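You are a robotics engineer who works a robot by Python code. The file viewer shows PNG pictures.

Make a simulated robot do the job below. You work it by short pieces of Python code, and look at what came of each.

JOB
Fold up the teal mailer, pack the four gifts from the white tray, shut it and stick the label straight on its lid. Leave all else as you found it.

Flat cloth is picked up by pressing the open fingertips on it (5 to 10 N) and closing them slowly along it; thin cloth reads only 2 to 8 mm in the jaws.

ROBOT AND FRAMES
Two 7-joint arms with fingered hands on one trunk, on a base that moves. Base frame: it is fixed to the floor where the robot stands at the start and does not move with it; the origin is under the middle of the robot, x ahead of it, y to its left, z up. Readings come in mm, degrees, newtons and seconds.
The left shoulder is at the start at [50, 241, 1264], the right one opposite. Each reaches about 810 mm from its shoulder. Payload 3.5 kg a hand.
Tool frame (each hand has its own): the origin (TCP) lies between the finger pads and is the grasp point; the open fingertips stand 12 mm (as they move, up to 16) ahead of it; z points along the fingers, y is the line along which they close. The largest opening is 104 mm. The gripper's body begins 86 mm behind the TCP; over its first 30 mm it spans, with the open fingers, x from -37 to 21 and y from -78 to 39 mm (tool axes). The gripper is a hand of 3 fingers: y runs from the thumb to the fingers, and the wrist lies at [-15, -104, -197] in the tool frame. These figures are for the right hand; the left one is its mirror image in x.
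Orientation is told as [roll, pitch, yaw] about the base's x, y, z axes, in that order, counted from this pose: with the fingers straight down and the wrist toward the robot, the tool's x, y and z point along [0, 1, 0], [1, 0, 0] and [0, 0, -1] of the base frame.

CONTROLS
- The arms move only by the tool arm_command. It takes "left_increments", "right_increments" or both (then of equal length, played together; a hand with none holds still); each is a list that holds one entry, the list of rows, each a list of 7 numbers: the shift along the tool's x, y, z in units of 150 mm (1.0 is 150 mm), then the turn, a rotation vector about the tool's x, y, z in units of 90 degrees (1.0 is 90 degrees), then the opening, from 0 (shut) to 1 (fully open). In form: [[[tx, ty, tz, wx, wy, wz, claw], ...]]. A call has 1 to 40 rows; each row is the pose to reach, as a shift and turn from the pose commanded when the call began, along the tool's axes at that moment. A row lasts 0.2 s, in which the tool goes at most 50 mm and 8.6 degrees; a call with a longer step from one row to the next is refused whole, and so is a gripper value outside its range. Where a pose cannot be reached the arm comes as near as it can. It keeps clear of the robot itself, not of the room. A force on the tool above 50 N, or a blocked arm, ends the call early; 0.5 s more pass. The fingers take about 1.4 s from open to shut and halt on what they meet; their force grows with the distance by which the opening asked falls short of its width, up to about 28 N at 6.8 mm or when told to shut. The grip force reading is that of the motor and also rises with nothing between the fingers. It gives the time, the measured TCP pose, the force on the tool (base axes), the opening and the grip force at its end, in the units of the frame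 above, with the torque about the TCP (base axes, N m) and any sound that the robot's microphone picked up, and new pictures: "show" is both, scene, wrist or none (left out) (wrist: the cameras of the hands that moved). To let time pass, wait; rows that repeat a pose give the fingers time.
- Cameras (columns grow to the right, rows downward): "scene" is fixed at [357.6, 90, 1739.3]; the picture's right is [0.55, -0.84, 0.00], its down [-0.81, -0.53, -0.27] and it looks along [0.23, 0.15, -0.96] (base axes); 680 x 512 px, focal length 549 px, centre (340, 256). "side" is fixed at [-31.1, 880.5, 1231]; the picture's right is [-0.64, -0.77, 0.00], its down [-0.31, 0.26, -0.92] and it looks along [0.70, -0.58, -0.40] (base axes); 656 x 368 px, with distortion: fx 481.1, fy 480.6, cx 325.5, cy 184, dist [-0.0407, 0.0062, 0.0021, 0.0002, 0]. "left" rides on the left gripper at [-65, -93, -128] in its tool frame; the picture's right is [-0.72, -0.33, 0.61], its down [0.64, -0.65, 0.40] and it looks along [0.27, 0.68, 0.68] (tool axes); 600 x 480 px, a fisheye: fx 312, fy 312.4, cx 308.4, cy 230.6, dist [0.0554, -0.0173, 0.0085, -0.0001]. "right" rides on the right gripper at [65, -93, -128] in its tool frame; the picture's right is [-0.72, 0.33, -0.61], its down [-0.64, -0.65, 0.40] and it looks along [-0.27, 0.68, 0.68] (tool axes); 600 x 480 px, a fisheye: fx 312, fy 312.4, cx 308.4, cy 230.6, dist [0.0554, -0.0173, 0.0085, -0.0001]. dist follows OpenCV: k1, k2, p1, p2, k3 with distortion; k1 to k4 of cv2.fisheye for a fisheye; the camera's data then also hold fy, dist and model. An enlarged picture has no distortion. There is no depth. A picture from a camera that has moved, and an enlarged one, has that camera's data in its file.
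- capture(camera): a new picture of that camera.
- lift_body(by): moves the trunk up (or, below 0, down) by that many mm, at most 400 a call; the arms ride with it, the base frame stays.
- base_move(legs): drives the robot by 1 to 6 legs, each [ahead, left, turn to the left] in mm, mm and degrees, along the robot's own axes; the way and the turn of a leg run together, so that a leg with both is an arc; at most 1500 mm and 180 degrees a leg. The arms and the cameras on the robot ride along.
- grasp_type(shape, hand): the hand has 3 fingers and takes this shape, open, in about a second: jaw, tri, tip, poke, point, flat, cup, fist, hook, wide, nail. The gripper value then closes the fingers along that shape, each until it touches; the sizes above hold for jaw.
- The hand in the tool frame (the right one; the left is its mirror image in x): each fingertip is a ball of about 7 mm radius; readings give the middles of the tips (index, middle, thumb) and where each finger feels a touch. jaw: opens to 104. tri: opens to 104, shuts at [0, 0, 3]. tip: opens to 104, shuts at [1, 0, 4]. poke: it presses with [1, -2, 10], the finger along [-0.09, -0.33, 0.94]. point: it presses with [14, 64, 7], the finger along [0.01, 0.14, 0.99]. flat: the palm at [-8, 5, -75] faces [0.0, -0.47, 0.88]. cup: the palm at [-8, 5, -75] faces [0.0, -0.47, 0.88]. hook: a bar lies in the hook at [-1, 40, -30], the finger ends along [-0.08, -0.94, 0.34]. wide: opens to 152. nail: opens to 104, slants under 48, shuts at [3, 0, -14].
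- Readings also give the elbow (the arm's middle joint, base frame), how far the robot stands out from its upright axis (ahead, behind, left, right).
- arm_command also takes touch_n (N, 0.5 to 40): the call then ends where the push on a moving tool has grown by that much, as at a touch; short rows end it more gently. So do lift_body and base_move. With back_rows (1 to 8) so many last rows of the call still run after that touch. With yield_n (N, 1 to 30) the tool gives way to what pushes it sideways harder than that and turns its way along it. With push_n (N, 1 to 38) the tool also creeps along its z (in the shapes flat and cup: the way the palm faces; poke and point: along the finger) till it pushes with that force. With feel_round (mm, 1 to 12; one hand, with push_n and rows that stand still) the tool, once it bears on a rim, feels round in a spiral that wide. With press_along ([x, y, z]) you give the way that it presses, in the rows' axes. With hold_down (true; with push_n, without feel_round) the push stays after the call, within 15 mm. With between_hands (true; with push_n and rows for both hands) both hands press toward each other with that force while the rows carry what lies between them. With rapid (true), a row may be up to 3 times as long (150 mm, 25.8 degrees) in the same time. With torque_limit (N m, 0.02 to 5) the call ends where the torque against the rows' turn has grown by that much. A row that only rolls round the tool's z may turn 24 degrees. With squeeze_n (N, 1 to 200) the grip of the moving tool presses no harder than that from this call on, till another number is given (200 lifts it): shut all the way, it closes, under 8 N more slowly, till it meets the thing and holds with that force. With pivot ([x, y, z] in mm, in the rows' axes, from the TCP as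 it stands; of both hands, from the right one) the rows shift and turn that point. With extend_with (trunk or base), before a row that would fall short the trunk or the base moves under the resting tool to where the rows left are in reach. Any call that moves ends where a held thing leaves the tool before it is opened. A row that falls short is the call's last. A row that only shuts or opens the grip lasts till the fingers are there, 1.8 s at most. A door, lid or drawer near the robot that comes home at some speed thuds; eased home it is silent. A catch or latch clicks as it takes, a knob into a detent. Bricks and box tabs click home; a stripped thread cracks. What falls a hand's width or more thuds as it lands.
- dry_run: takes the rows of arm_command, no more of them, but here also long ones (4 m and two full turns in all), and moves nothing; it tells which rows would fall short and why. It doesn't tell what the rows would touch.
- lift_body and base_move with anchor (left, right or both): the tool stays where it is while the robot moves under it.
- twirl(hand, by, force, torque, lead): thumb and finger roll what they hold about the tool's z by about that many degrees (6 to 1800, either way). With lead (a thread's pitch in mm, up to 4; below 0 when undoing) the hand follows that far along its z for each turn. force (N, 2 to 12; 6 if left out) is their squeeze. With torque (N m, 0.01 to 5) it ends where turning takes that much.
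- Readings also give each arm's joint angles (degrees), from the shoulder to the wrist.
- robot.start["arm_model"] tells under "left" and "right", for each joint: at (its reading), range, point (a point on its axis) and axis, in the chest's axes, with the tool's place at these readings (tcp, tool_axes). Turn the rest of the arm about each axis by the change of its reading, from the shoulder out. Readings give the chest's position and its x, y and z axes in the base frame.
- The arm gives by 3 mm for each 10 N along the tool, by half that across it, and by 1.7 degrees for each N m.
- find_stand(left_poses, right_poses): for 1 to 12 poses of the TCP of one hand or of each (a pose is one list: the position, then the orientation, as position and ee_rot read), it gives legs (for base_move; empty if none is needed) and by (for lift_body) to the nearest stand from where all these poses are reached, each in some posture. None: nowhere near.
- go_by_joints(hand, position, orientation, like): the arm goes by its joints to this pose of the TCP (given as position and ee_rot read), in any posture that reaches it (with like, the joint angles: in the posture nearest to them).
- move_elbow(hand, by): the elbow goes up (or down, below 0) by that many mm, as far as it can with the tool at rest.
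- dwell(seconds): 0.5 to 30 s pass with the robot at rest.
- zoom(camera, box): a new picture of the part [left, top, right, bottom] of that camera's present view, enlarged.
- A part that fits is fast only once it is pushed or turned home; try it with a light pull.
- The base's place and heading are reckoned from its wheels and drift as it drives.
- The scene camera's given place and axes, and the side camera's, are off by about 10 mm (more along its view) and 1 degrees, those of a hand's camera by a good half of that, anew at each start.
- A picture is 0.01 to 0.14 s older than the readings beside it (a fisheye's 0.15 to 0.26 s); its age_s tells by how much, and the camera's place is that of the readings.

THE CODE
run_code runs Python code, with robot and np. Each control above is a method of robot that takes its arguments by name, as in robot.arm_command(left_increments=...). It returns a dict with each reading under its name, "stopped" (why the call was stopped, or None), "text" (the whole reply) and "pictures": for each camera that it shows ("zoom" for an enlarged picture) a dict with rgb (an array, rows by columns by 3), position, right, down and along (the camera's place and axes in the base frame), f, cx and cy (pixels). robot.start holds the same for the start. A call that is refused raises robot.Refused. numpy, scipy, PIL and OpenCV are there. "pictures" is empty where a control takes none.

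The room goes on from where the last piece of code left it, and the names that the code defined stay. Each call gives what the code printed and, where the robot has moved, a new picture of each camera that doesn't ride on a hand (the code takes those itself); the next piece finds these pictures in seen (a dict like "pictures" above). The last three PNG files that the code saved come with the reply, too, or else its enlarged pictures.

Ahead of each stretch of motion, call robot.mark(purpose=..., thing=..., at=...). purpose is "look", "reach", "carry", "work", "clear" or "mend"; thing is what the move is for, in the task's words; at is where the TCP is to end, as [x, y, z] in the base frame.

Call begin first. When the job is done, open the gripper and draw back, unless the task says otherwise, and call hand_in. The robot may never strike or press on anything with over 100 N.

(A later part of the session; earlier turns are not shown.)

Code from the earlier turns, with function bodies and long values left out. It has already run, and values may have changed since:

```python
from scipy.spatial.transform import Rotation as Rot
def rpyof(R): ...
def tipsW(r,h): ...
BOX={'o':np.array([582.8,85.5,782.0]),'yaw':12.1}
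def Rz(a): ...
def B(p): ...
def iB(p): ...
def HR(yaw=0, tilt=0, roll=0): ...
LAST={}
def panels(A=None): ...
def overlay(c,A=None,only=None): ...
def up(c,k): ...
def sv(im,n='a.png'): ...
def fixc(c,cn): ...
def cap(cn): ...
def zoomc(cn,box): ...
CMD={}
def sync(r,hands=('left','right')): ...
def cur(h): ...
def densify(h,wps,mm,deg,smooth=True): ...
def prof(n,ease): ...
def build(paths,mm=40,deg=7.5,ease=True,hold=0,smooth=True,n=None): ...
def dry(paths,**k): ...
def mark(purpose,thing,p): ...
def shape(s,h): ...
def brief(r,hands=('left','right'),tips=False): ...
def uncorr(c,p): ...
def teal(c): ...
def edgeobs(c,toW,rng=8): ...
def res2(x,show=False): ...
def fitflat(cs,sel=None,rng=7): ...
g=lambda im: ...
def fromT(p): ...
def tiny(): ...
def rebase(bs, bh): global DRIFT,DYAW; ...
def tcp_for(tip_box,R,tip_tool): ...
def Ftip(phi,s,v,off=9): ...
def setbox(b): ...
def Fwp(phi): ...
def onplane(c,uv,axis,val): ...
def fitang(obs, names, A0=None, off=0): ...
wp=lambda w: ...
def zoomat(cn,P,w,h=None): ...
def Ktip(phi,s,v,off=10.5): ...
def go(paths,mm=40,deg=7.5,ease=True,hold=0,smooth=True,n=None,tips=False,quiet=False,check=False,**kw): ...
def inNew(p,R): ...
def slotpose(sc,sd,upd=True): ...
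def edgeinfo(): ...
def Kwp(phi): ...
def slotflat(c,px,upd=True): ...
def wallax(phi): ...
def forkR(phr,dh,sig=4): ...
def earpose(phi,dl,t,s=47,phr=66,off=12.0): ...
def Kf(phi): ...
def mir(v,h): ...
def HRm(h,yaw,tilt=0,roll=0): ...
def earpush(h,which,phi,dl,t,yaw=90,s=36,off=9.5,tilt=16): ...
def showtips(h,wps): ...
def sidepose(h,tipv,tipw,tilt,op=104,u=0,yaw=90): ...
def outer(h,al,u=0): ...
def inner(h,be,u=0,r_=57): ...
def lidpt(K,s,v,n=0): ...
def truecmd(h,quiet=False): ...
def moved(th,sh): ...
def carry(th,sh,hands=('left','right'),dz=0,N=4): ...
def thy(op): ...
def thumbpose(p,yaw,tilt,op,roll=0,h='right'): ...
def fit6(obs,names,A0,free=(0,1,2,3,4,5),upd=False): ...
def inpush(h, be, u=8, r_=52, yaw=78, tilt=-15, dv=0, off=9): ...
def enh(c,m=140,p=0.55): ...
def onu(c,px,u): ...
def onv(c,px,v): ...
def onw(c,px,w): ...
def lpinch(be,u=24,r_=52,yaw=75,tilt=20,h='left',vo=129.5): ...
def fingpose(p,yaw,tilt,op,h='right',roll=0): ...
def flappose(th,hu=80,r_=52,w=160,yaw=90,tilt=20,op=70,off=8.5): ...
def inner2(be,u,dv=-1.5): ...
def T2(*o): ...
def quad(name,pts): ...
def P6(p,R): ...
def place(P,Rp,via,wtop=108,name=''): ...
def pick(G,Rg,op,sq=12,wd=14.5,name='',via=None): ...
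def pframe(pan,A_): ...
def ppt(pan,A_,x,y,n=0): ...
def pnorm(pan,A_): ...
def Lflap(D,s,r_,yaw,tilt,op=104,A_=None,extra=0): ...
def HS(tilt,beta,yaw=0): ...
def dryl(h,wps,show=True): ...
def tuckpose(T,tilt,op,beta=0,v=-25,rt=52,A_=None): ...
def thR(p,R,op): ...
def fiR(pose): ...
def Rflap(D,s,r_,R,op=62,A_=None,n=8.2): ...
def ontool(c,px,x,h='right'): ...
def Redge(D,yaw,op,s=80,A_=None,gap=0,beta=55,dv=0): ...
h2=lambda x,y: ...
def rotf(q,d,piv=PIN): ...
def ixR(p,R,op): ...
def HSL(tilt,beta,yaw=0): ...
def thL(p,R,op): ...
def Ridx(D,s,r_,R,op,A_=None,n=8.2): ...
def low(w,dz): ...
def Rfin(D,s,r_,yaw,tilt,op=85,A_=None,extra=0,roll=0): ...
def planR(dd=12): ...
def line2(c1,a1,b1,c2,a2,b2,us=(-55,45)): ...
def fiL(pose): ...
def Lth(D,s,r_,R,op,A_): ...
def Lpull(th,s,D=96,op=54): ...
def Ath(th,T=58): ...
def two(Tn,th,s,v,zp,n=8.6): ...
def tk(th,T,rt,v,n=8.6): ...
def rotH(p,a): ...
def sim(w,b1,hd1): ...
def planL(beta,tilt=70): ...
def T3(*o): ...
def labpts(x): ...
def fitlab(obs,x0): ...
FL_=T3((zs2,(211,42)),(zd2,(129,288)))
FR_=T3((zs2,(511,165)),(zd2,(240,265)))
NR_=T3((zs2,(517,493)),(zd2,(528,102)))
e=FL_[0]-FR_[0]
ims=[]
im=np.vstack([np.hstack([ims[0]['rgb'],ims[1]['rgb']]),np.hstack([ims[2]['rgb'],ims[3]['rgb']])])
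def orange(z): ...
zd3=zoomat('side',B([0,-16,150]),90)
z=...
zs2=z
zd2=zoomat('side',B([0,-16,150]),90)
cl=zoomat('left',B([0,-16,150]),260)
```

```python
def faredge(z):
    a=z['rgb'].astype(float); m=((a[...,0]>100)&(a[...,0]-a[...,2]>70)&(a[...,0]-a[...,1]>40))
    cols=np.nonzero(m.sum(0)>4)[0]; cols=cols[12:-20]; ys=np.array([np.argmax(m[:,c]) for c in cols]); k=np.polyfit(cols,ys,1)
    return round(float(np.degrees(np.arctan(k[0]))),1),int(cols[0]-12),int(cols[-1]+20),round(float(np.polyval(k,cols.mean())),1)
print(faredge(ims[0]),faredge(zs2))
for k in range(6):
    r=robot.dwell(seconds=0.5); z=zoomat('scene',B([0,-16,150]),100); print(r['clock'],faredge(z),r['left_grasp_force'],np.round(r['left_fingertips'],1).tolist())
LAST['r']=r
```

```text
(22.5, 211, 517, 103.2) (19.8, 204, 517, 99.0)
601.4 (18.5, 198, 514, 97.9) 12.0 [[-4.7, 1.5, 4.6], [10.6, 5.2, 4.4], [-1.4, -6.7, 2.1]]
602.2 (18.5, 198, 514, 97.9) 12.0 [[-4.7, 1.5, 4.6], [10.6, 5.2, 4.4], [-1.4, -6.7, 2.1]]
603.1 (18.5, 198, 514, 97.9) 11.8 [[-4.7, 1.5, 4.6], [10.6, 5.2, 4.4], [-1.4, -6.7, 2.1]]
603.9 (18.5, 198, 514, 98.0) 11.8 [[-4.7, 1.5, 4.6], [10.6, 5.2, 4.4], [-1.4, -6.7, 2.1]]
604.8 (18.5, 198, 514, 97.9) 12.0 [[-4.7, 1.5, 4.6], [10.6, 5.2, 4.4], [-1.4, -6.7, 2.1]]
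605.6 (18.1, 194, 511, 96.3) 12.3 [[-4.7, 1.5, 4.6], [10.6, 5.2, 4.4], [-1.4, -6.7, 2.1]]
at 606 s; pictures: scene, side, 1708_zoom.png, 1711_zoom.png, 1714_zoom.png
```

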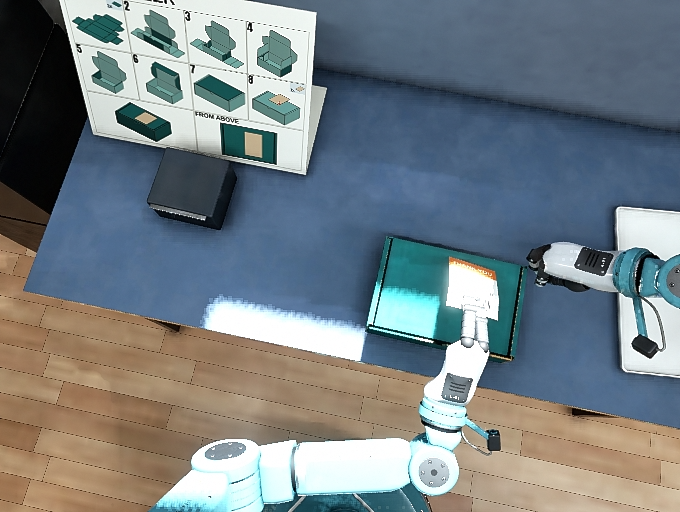

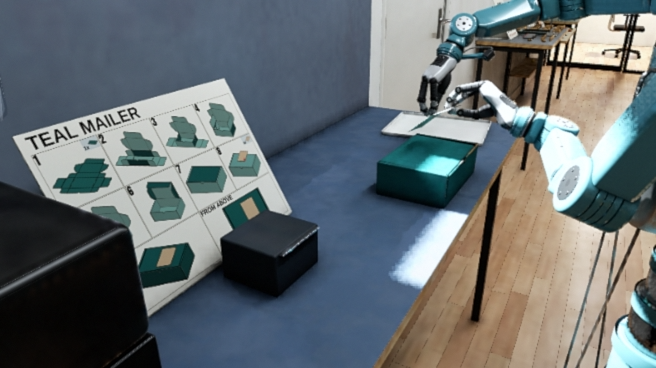

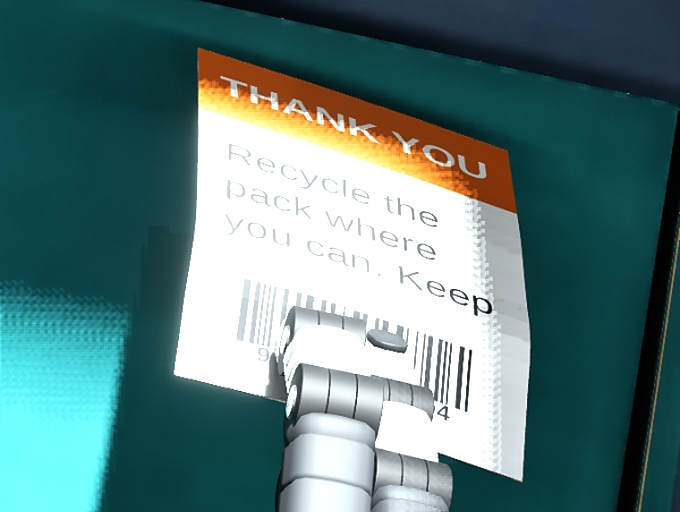

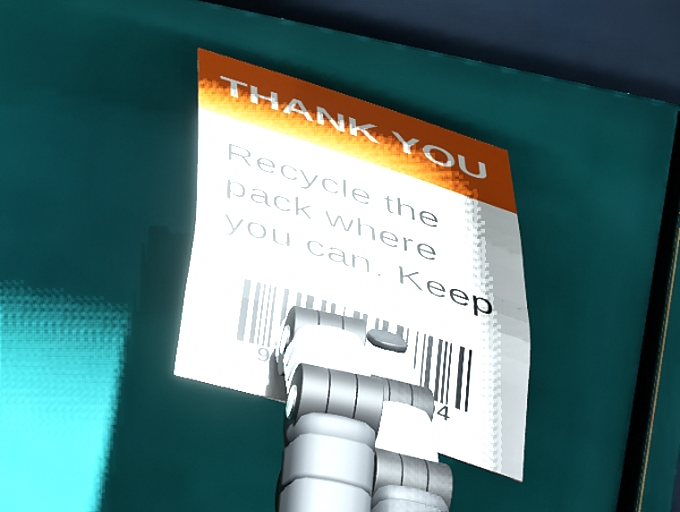

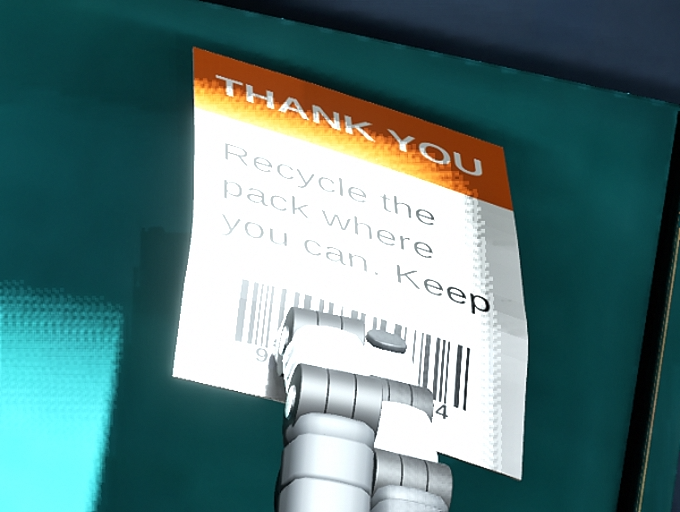

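```python
zs2=zoomat('scene',B([0,-16,150]),100); print(faredge(zs2)); sv(zs2['rgb'],'a.png')
zd2=zoomat('side',B([0,-16,150]),90); sv(zd2['rgb'],'b.png')
cl=zoomat('left',B([0,-16,150]),260); sv(g(cl['rgb']),'c.png')
```

```text
(18.1, 194, 511, 96.1)
at 609 s; pictures: a.png, b.png, c.png
```

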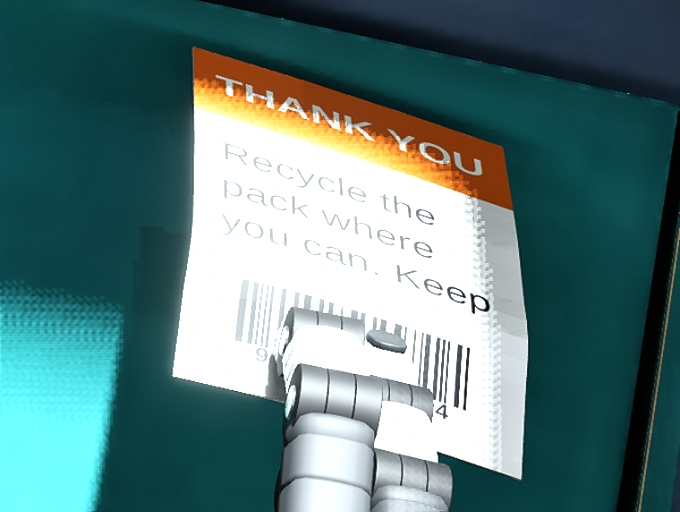

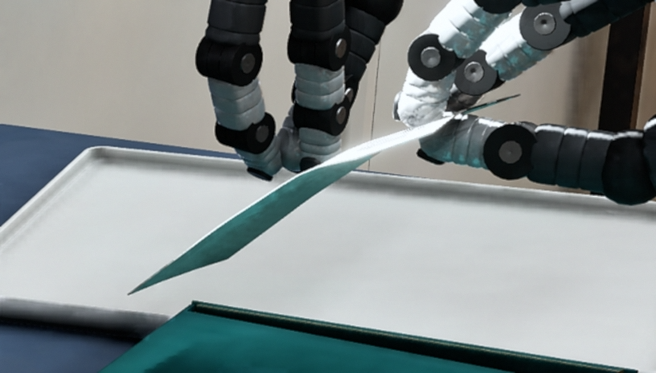

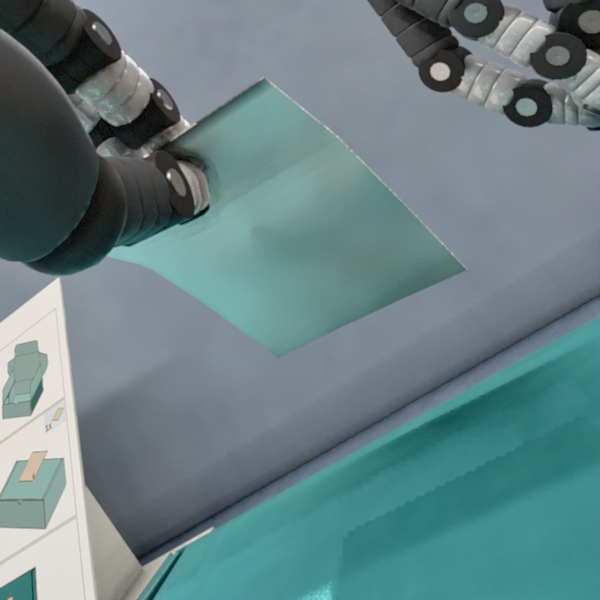

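```python
FL_=T3((zs2,(192,46)),(zd2,(128,294))); FR_=T3((zs2,(502,146)),(zd2,(228,258))); NR_=T3((zs2,(521,479)),(zd2,(521,94)))
print(FL_,FR_,NR_)
FL2=T3((zs2,(192,46)),(cl,(278,356))); FR2=T3((zs2,(502,146)),(cl,(466,269))); print(FL2,FR2,T3((zs2,(521,479)),(cl,(264,77))))
def ry(e): return 'len %.1f roll %.1f yaw %.1f'%(np.linalg.norm(e),np.degrees(np.arcsin(e[2]/np.linalg.norm(e))),np.degrees(np.arctan2(-e[0],e[1])))
e=FL_[0]-FR_[0]; print(ry(e),'|',ry(FL2[0]-FR2[0]))
for W_ in (182,185,188): p=onw(zs2,(172,376),W_); print(p.round(1),ry(p-NR_[0]))
print('length dir',ry(Rz(90)@(FR_[0]-NR_[0])), 'dot',np.degrees(np.arcsin((FR_[0]-NR_[0])@e/np.linalg.norm(e)/np.linalg.norm(FR_[0]-NR_[0]))))
print('TCP',iB(LAST['r']['left_position']))
```

```text
(array([ 50.8,  20.4, 118.5]), [0.4, 0.4]) (array([ 45. , -55.2, 111.2]), [0.5, 0.5]) (array([-46. , -54.8, 177.8]), [0.4, 0.4])
(array([ 51.4,  19.3, 119.5]), [1.3, 1.3]) (array([ 45.2, -55.5, 112.3]), [0.6, 0.6]) (array([-45.7, -54.6, 178.4]), [0.1, 0.1])
len 76.2 roll 5.5 yaw -4.4 | len 75.4 roll 5.5 yaw -4.7
[-41.1  20.8 182. ] len 75.9 roll 3.2 yaw -3.7
[-41.7  21.3 185. ] len 76.5 roll 5.4 yaw -3.2
[-42.4  21.7 188. ] len 77.3 roll 7.6 yaw -2.7
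length dir len 112.8 roll -36.2 yaw -0.3 dot 0.07590628756898181
TCP [-33.5 -18.  178.5]
at 609 s; pictures: none, as the robot has not moved
```

```python
def align(e,tg=np.array([0.002,1,0.])):
    e=e/np.linalg.norm(e); ax=np.cross(e,tg); return Rot.from_rotvec(ax/np.linalg.norm(ax)*np.arcsin(np.linalg.norm(ax))).as_matrix()
e=np.array([np.sin(np.radians(4.2)),1,np.tan(np.radians(5.5))]); Ra=align(e)
pl,Rl=cur('left'); pm=iB(LAST['r']['left_position']); far=(FL_[0]+FR_[0])/2; rel=Ra@(far-pm); print(rel)
FAR=np.array([56,-15.7,73.4])
tg=FAR+[0,0,7]-rel; print(tg,rpyof(Ra@Rl))
mark('carry','label',tg)
r=go({'left':[(tg,Ra@Rl,0)]},mm=12,deg=3,check=True,hold=2,tips=True)
zs2=zoomat('scene',B([5,-16,100]),100); print(faredge(zs2)); sv(zs2['rgb'],'a.png')
zd2=zoomat('side',B([5,-16,100]),90); sv(g(zd2['rgb']),'b.png')
cr=zoomat('right',B([10,-16,95]),240); sv(g(cr['rgb']),'c.png')
```

```text
[ 81.3   0.2 -63.7]
[-25.3 -15.9 144.1] [-15.6 -69.1  18.4]
t 611.0 stopped: None
  left box [-27.4 -16.7 143.3] rpy [-15.6 -68.9  18.4] F [0.3 0.1 1. ] M [-22.  -3.  20.] w 0.0 g 12.1 q [ 34.  -5. -81.  75.  99.  85. -78.] elb [-317.  249.  164.]
    tips [-22.2 -21.1 143.6] [-23.6  -6.6 145.9] [-28.2 -18.1 135.9]
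  extra {'left_mean force': [-0.18, 0.1, -0.25], 'left_touch': [[-3.8, -2.5, 3.4], [10.5, 0.9, 3.9], [-1.2, -1.3, 2.7]], 'right_mean force': [0.06, 0.5, 0.2], 'stops so far': '1, the hardest at 50 N'}
(12.3, 206, 522, 81.1)
at 612 s; pictures: scene, side, a.png, b.png, c.png
```

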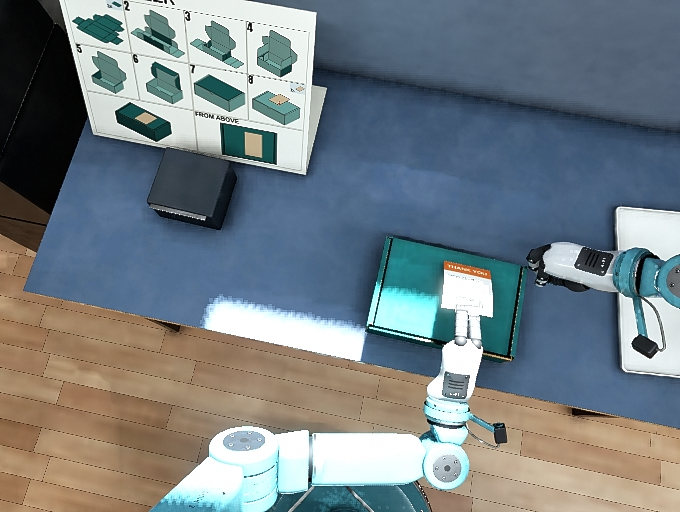

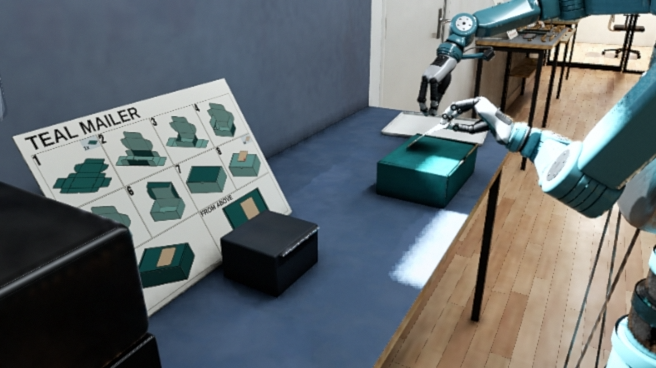

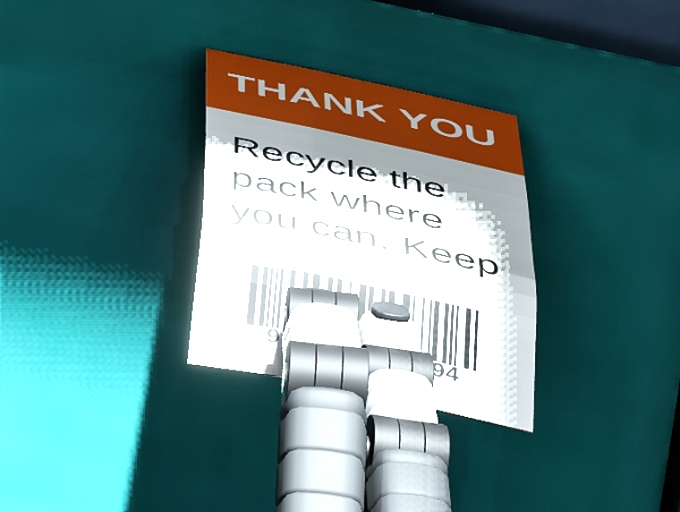

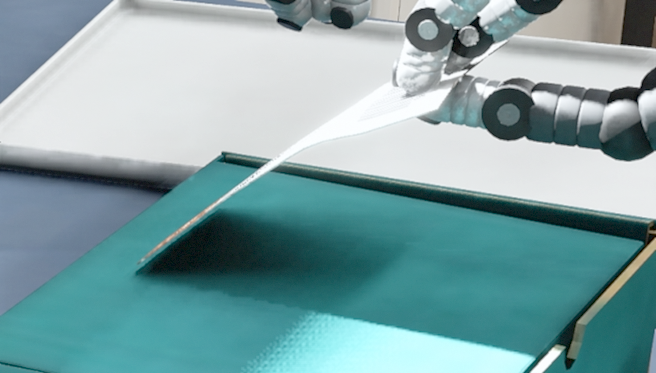

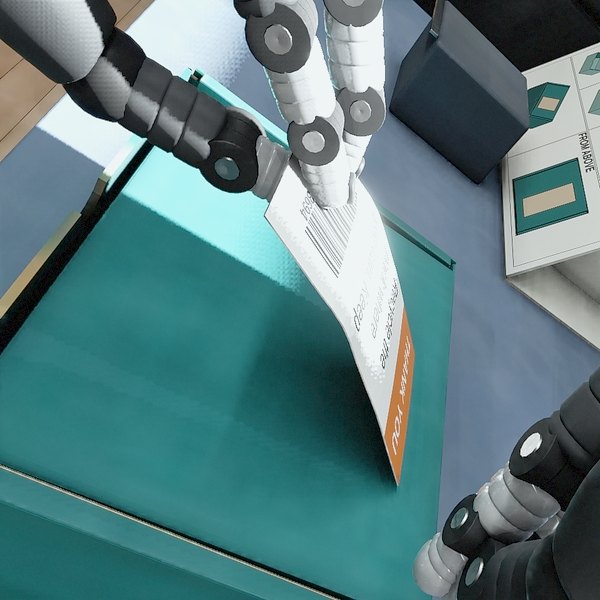

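```python
FL_=T3((zs2,(206,48)),(zd2,(136,273))); FL2=T3((zs2,(206,48)),(cr,(416,352))); FR_=T3((zs2,(517,115)),(cr,(398,487))); print(FL_,FL2,FR_)
print(ry(FL2[0]-FR_[0]),'lid back edge',onw(zs2,(375,2),74).round(1),onw(zs2,(678,66),74).round(1))
pl,Rl=cur('left'); pm=iB(LAST['r']['left_position']); far=(FL2[0]+FR_[0])/2; print('far',far,'rel',far-pm,'cmd-meas',pl-pm)
d0=FAR-far; d0[2]=0; print('shift',d0)
base=pl+d0
lay=[(base+[0,0,-6.5],Rl,0),(base+[-7.5,0,-18],Rl,0),(base+[-13,0,-30],Rl,0),(base+[-16.5,0,-42],Rl,0)]
print([q[0].round(1) for q in lay])
dry({'left':lay+[(lay[-1][0]+[-60,0,12],Rl,14)]},mm=10)
```

```text
(array([55. , 21.3, 75.4]), [0.6, 0.6]) (array([56.2, 21.4, 78.6]), [1.5, 1.5]) (array([ 56.2, -55.3,  76.8]), [1.0, 1.0])
len 76.7 roll 1.3 yaw -0.0 lid back edge [ 76.8 -17.3  74. ] [ 77.  -92.1  74. ]
far [ 56.2 -16.9  77.7] rel [ 83.6  -0.3 -65.6] cmd-meas [2.  0.8 0.8]
shift [-0.2  1.2  0. ]
[array([-25.5, -14.7, 137.6]), array([-33. , -14.7, 126.1]), array([-38.5, -14.7, 114.1]), array([-42. , -14.7, 102.1])]
13 rows: every row is in reach
left fingertips at the last pose, as now bent (base frame): [[520.0, -21.0, 898.0], [514.0, -7.0, 900.0], [514.0, -20.0, 889.0]]
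at 614 s; pictures: scene, side
```

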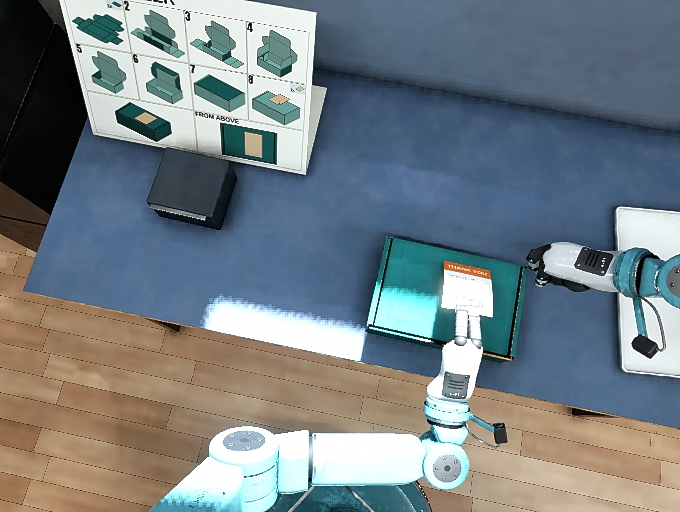

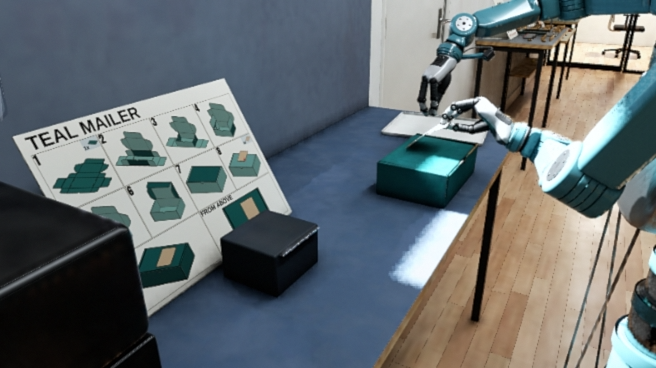

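```python
lay=[(np.array([-26.5,-14.7,139.5]),Rl,0),(np.array([-35,-14.7,126.]),Rl,0),(np.array([-41,-14.7,113.]),Rl,0),(np.array([-44.5,-14.7,101.]),Rl,0)]
mark('carry','label',lay[-1][0])
r=go({'left':lay},mm=8,check=True,hold=1,tips=True)
zs2=zoomat('scene',B([5,-16,80]),100); print(faredge(zs2)); sv(zs2['rgb'],'a.png')
zd2=zoomat('side',B([-10,-16,90]),90); sv(g(zd2['rgb']),'b.png')
cr=zoomat('right',B([0,-16,85]),240); sv(g(cr['rgb']),'c.png')
```

```text
t 616.5 stopped: None
  left box [-45.7 -15.7 100.8] rpy [-15.7 -68.9  18.4] F [0.6 0.2 0.1] M [  7.  19. -10.] w 0.0 g 11.8 q [ 33.  -6. -86.  68.  98.  89. -70.] elb [-328.  242.  161.]
    tips [-40.6 -20.1 101.1] [-42.   -5.7 103.3] [-46.6 -17.1  93.4]
  extra {'left_touch': [[-5.4, -2.4, 3.8], [11.2, 0.4, 3.4], [-0.8, -2.0, 3.5]], 'stops so far': '1, the hardest at 50 N'}
(11.9, 196, 517, 68.9)
at 618 s; pictures: scene, side, a.png, b.png, c.png
```

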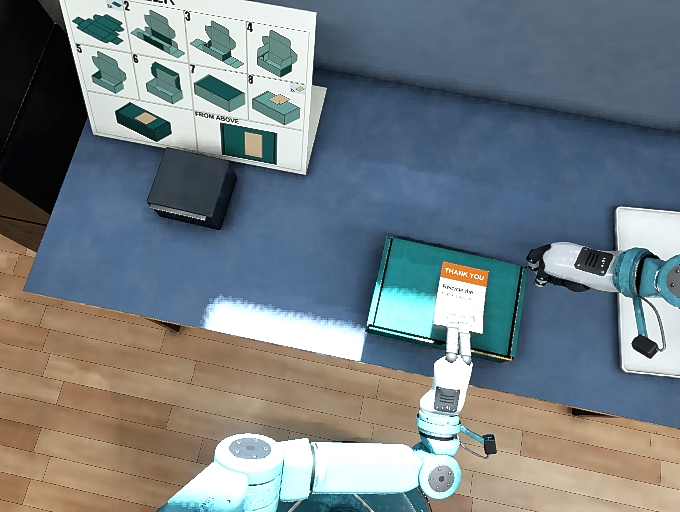

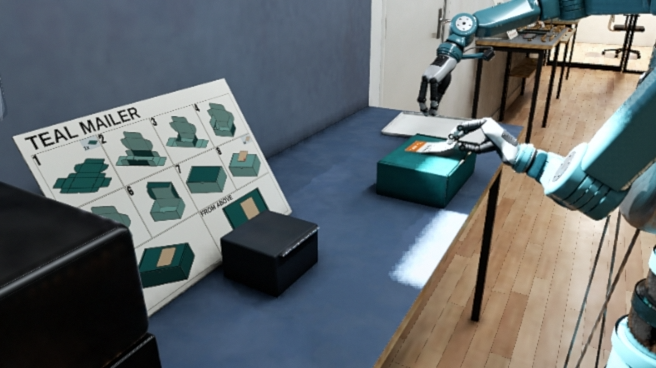

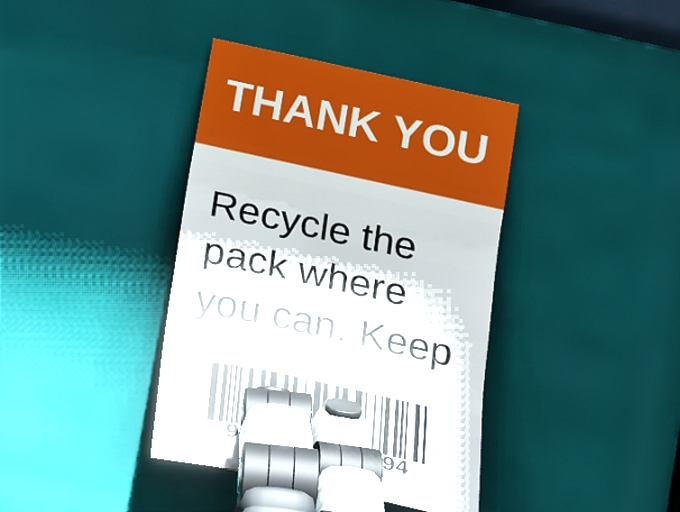

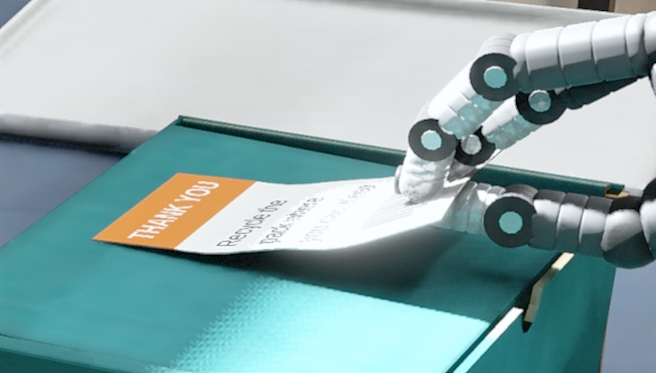

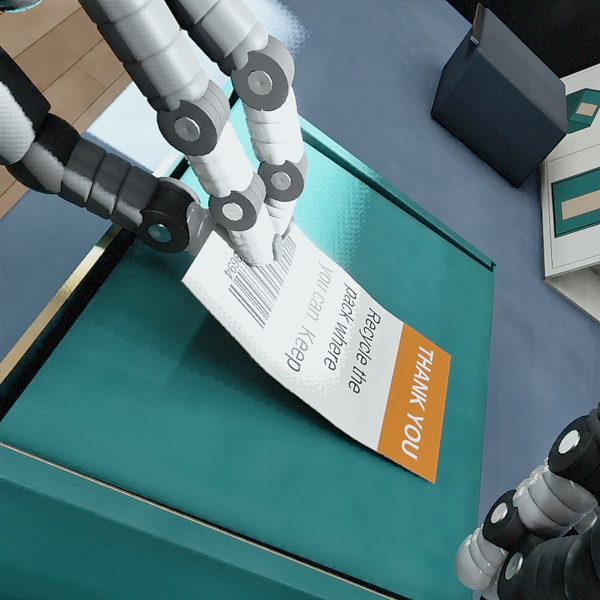

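```python
print('far corners',onw(zs2,(213,39),73.4).round(1),onw(zs2,(519,104),73.4).round(1))
Rpr=HR(72,3)
pp=[(np.array([36,-40,118.]),Rpr,8),(np.array([36,-17,100.]),Rpr,8),(np.array([36,-17,88.5]),Rpr,8)]
mark('work','label (press it on)',np.array([36,-17,85.]))
r=go({'right':pp},mm=28,check=True,hold=1,quiet=True)
r=go({'right':[(None,None,None)]},n=1,ease=False,hold=3,push_n=5,hold_down=True,tips=True); brief(r,['left'],True)
CMD['right']=truecmd('right')
zs2=zoomat('scene',B([5,-16,80]),100); sv(zs2['rgb'],'a.png')
zd2=zoomat('side',B([-10,-16,90]),90); sv(g(zd2['rgb']),'b.png')
cr=zoomat('right',B([10,-16,78]),260); sv(g(cr['rgb']),'c.png')
```

```text
far corners [54.4 22.7 73.4] [ 54.6 -53.5  73.4]
t 621.0 stopped: None
  right box [ 36.9 -17.5  86.8] rpy [ 0.  -3.  71.9] F [-1.4 -0.7  5.2] M [-85.  31.  10.] w 8.1 g 0.1 q [  91.   27. -109.   73.  121.  -34.  -47.] elb [-183. -296.  384.]
    tips [35.  -5.1 83.7] [ 50.7 -10.3  83.5] [ 33.5 -28.8  83.7]
  extra {'left_mean force': [0.28, 0.24, -0.1], 'left_touch': [[-4.8, -3.6, 4.0], [11.1, -0.9, 3.0], [-1.1, -2.1, 3.0]], 'right_mean force': [-0.17, -0.62, 3.4], 'right_still pressing with': 5, 'right_touch': [None, None, [4.6, -15.8, 12.2]], 'stops so far': '1, the hardest at 50 N'}
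t 621.0 stopped: None
  left box [-45.8 -15.5 101. ] rpy [-15.7 -68.9  18.4] F [ 0.4  0.8 -0.5] M [ 4. 41. 20.] w 0.0 g 11.6 q [ 33.  -6. -86.  68.  99.  89. -70.] elb [-327.  242.  155.]
    tips [-40.6 -19.9 101.3] [-41.2  -3.2 103.4] [-46.7 -16.9  93.6]
  extra {'left_mean force': [0.28, 0.24, -0.1], 'left_touch': [[-4.8, -3.6, 4.0], [11.1, -0.9, 3.0], [-1.1, -2.1, 3.0]], 'right_mean force': [-0.17, -0.62, 3.4], 'right_still pressing with': 5, 'right_touch': [None, None, [4.6, -15.8, 12.2]], 'stops so far': '1, the hardest at 50 N'}
right 7 res 0.3 true cmd [ 36.7 -17.6  84.2] [-0.1 -3.  72. ]
at 621 s; pictures: scene, side, a.png, b.png, c.png
```

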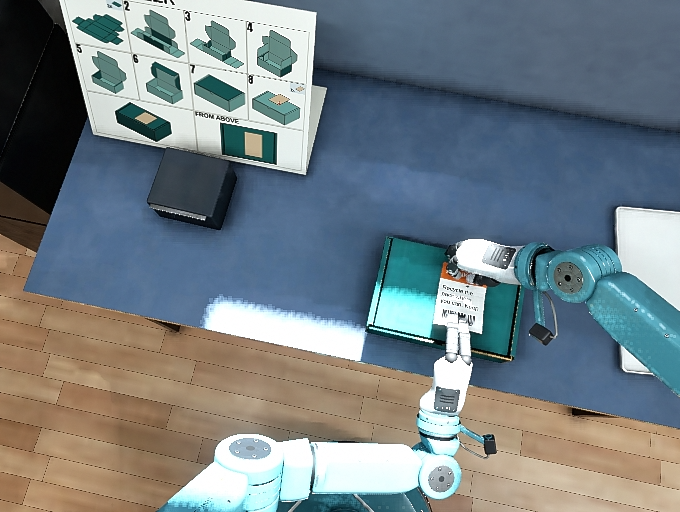

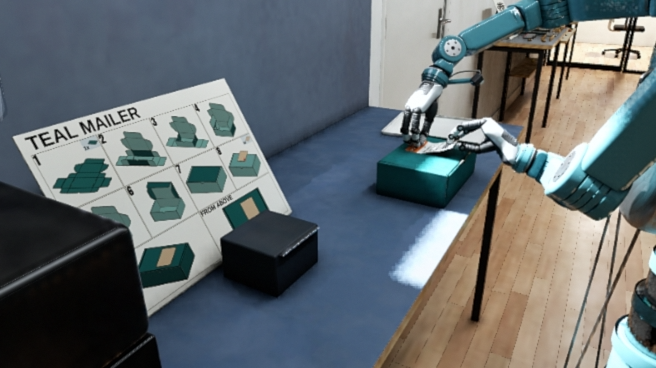

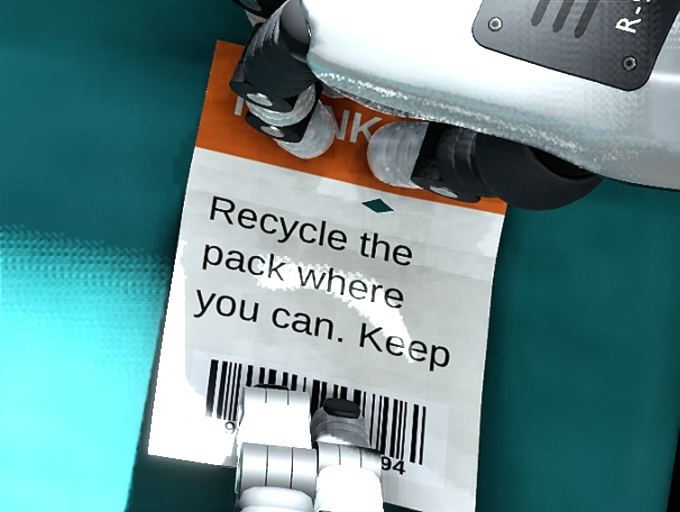

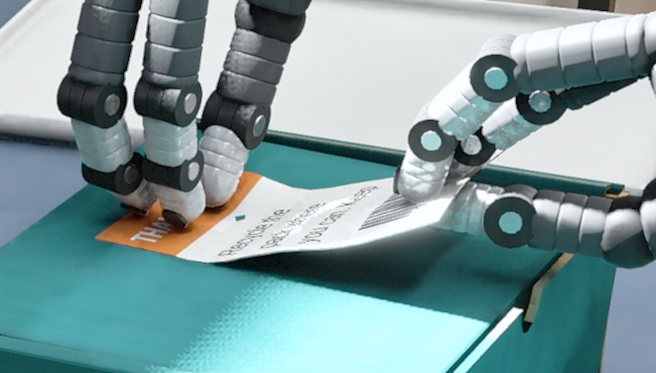

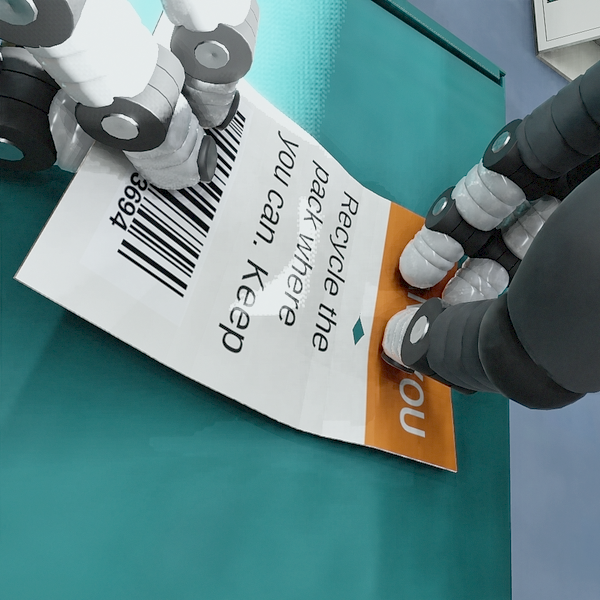

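```python
pl,Rl=cur('left')
ret=[(pl+[-32,0,4],Rl,14),(pl+[-58,25,22],HSL(64,8,0),18),(np.array([-105,150,160.]),HSL(48,20,5),40)]
dry({'left':ret},mm=25)
mark('clear','label',ret[-1][0])
go({'left':[(pl+[0,0,3],None,14)]},n=1,hold=3,ease=False,tips=True)
r=go({'left':ret},mm=25,check=True,hold=1,tips=True); brief(r,['right'],True)
zs2=zoomat('scene',B([0,-16,75]),110); sv(zs2['rgb'],'a.png')
zd2=zoomat('side',B([-10,-16,80]),90); sv(g(zd2['rgb']),'b.png')
cr=zoomat('right',B([0,-16,75]),280); sv(g(cr['rgb']),'c.png')
```

```text
11 rows: every row is in reach
left fingertips at the last pose, as now bent (base frame): [[459.0, 130.0, 943.0], [461.0, 146.0, 942.0], [451.0, 133.0, 936.0]]
t 622.3 stopped: None
  left box [-45.  -15.  102.9] rpy [-15.6 -68.9  18.4] F [0.2 1.  0.1] M [-13.  -6.  30.] w 17.1 g 0.2 q [ 33.  -6. -86.  68.  99.  89. -71.] elb [-327.  242.  161.]
    tips [-36.2 -19.3 114.8] [-36.7  -2.2 113.2] [-49.3 -15.6  83.2]
  extra {'left_mean force': [0.42, 0.68, -0.21], 'left_touch': [None, None, [0.1, -12.7, 2.2]], 'right_mean force': [-0.53, -0.75, 4.98], 'right_still pressing with': 5, 'right_touch': [None, None, [4.2, -15.0, 12.3]], 'stops so far': '1, the hardest at 50 N'}
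t 625.1 stopped: None
  left box [-106.6  150.4  160.5] rpy [-20.4 -47.9  -4.4] F [0.7 0.2 0.6] M [-3. -9.  0.] w 40.2 g 0.1 q [ 37.  52. -85. 135. 126.  63. -74.] elb [-344.  524.  248.]
    tips [-88.4 141.5 179.8] [-82.6 156.9 176. ] [-123.1  150.7  138.4]
  extra {'right_still pressing with': 5, 'right_touch': [None, None, [3.0, -14.3, 12.1]], 'stops so far': '1, the hardest at 50 N'}
t 625.1 stopped: None
  right box [ 36.1 -16.5  86.9] rpy [-0.1 -3.  71.9] F [-1.5 -0.1  4.8] M [-49.  39. -40.] w 8.0 g 0.0 q [  91.   27. -109.   73.  121.  -34.  -46.] elb [-183. -296.  384.]
    tips [34.2 -4.1 83.8] [49.9 -9.2 83.6] [ 32.7 -27.7  83.8]
  extra {'right_still pressing with': 5, 'right_touch': [None, None, [3.0, -14.3, 12.1]], 'stops so far': '1, the hardest at 50 N'}
at 625 s; pictures: scene, side, a.png, b.png, c.png
```

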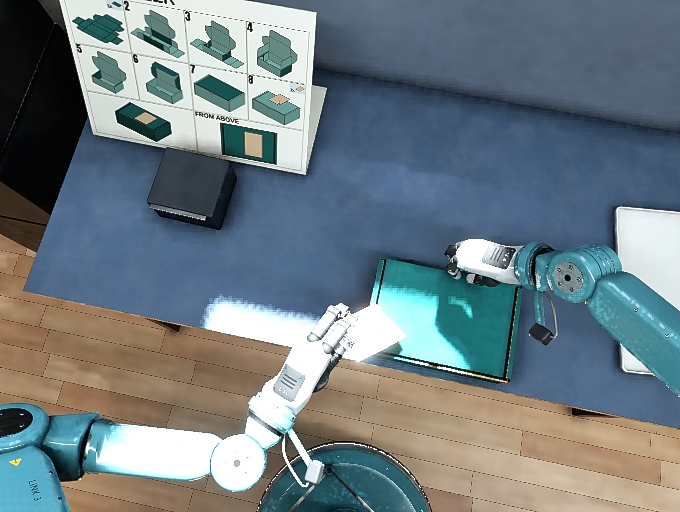

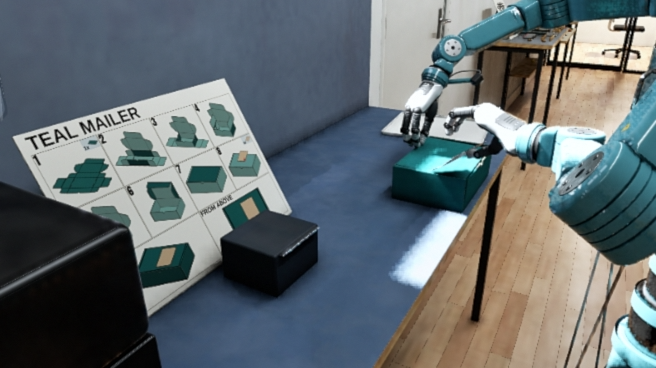

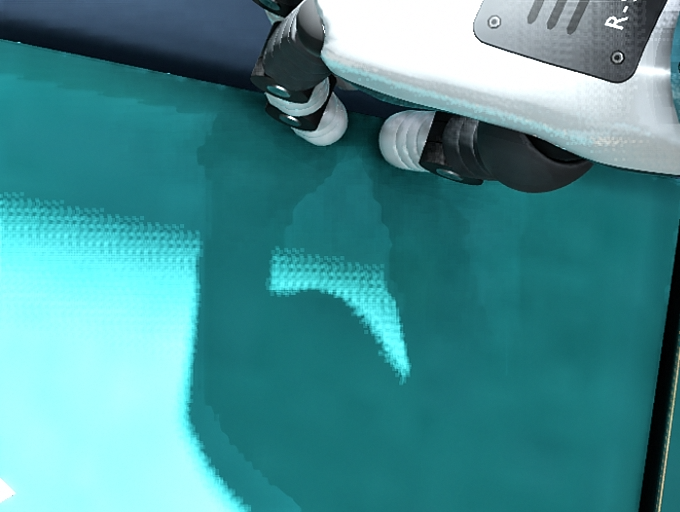

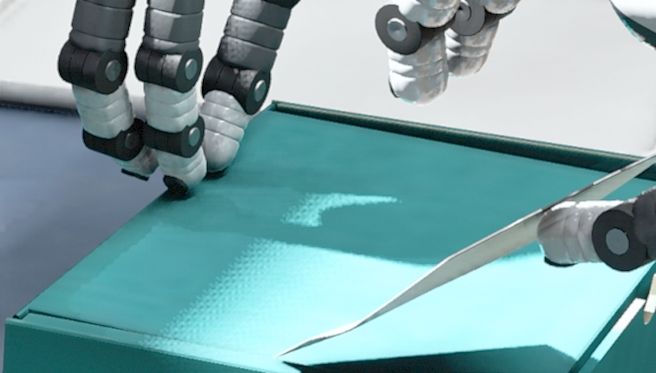

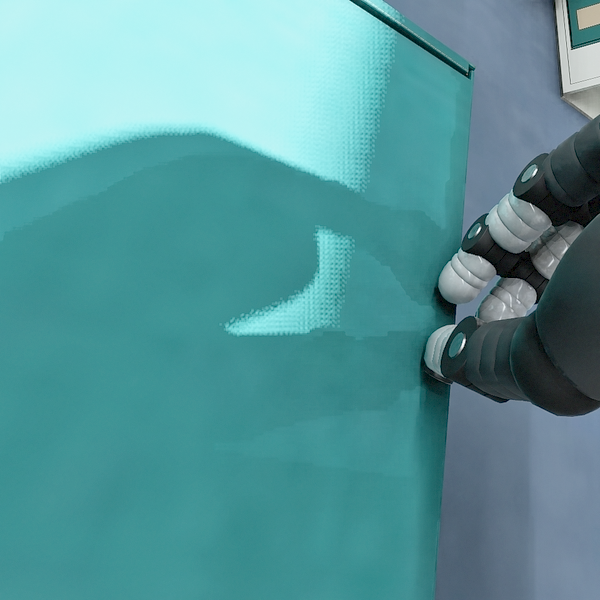

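```python
zs2=zoomc('scene',[305,270,445,375]); sv(zs2['rgb'],'a.png')
zd2=zoomat('side',B([-90,120,120]),130); sv(zd2['rgb'],'b.png')
cl=zoomat('left',B([-100,130,130]),330); sv(cl['rgb'],'c.png')
```

```text
at 625 s; pictures: a.png, b.png, c.png
```

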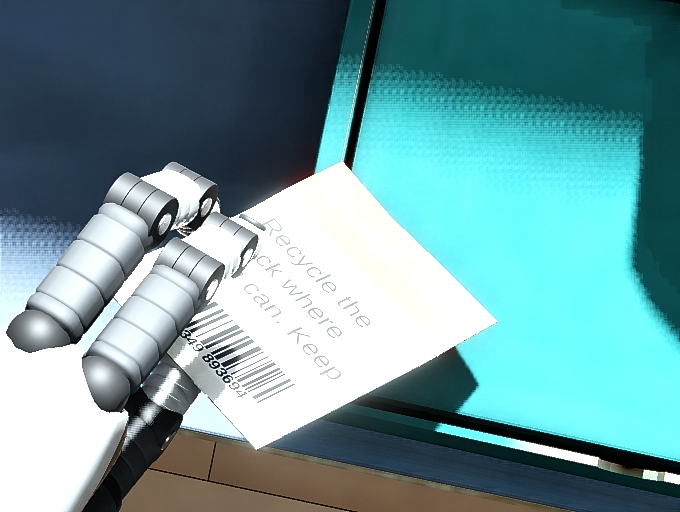

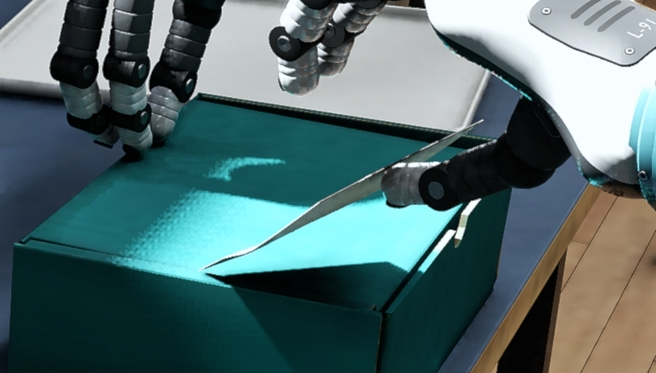

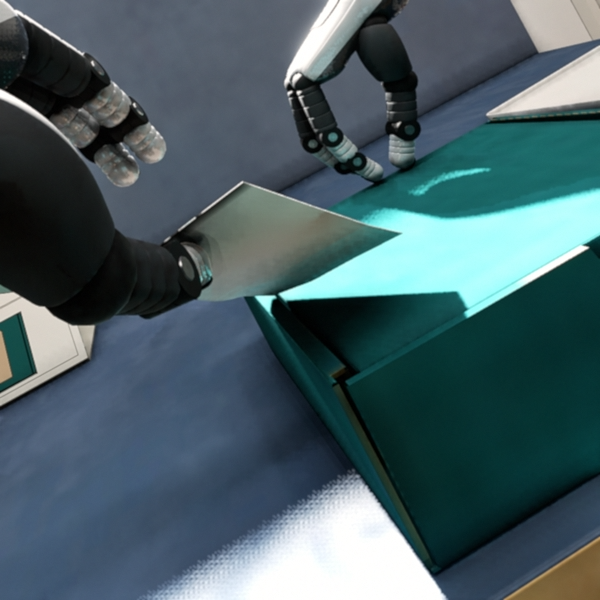

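```python
print('far-left',T3((zs2,(344,162)),(zd2,(204,270))),'far-right',T3((zs2,(497,322)),(cl,(401,233))),'near-right',T3((zs2,(258,449)),(zd2,(483,121))),T3((zs2,(258,449)),(cl,(244,182))))
print('thumb side/left',T3((zd2,(404,184)),(cl,(190,258))),'kin',iB(tipsW(LAST['r'],'left')[2]))
zs=zoomc('scene',[350,240,550,390]); sv(g(zs['rgb']),'a.png')
zd3=zoomat('side',B([-118,150,138]),55); sv(g(zd3['rgb']),'b.png')
zs3=zoomat('scene',B([-118,150,142]),60); sv((255*(zs3['rgb']/255.)**1.6).astype(np.uint8),'c.png')
```

```text
far-left (array([-40.3, 117.7,  75.8]), [1.1, 1.1]) far-right (array([-83. ,  60.5,  95.1]), [1.2, 1.2]) near-right (array([-145.9,  126.5,  160. ]), [0.3, 0.2]) (array([-145.5,  127.5,  161.2]), [1.0, 1.0])
thumb side/left (array([-125.4,  152.3,  141.3]), [1.9, 1.9]) kin [-123.1  150.7  138.4]
at 625 s; pictures: a.png, b.png, c.png
```

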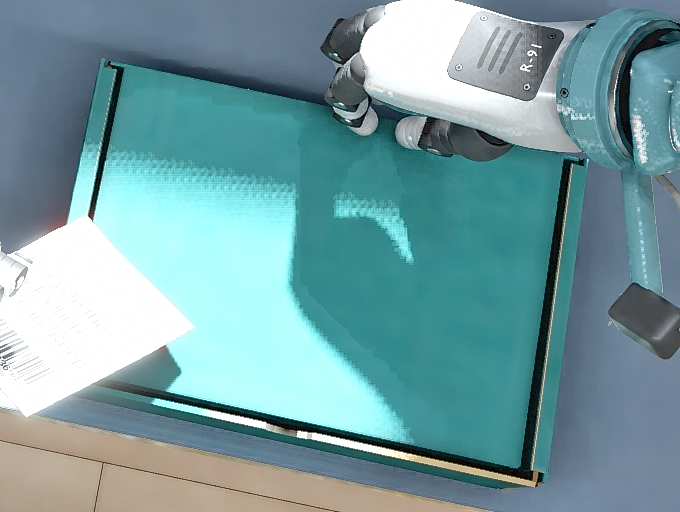

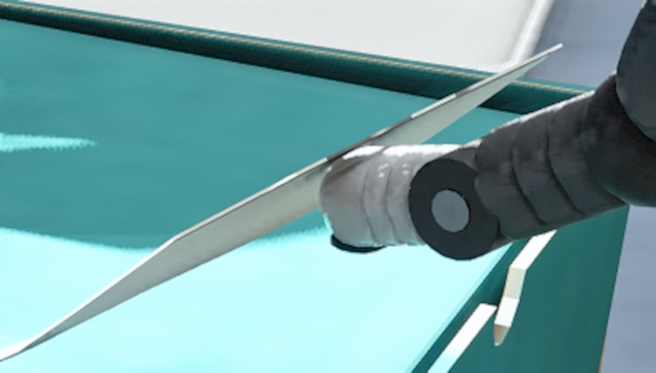

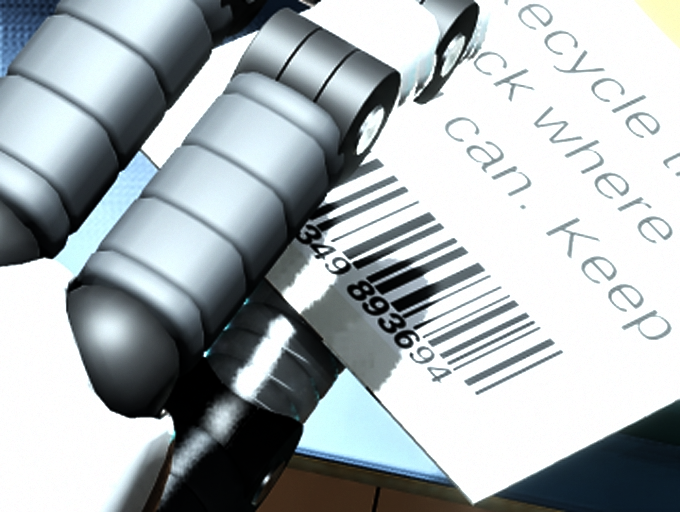

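```python
print(BOX)
print(cur('left')[0], cur('right')[0])
```

```text
{'o': array([604.9,  31.1, 783. ]), 'yaw': np.float64(20.09958627352939)}
[-105.  150.  160.] [ 36.7 -17.6  84.2]
at 625 s; pictures: none, as the robot has not moved
```

```python
cs=cap('scene'); cd=cap('side'); cl=cap('left'); cr=cap('right')
z1=zoomat('scene',B([-70,70,90]),260); z2=zoomat('side',B([-90,90,110]),200)
sv(z1['rgb'],'a.png'); sv(z2['rgb'],'b.png'); sv(np.hstack([cl['rgb'],cr['rgb']]),'c.png')
```

```text
at 625 s; pictures: a.png, b.png, c.png
```

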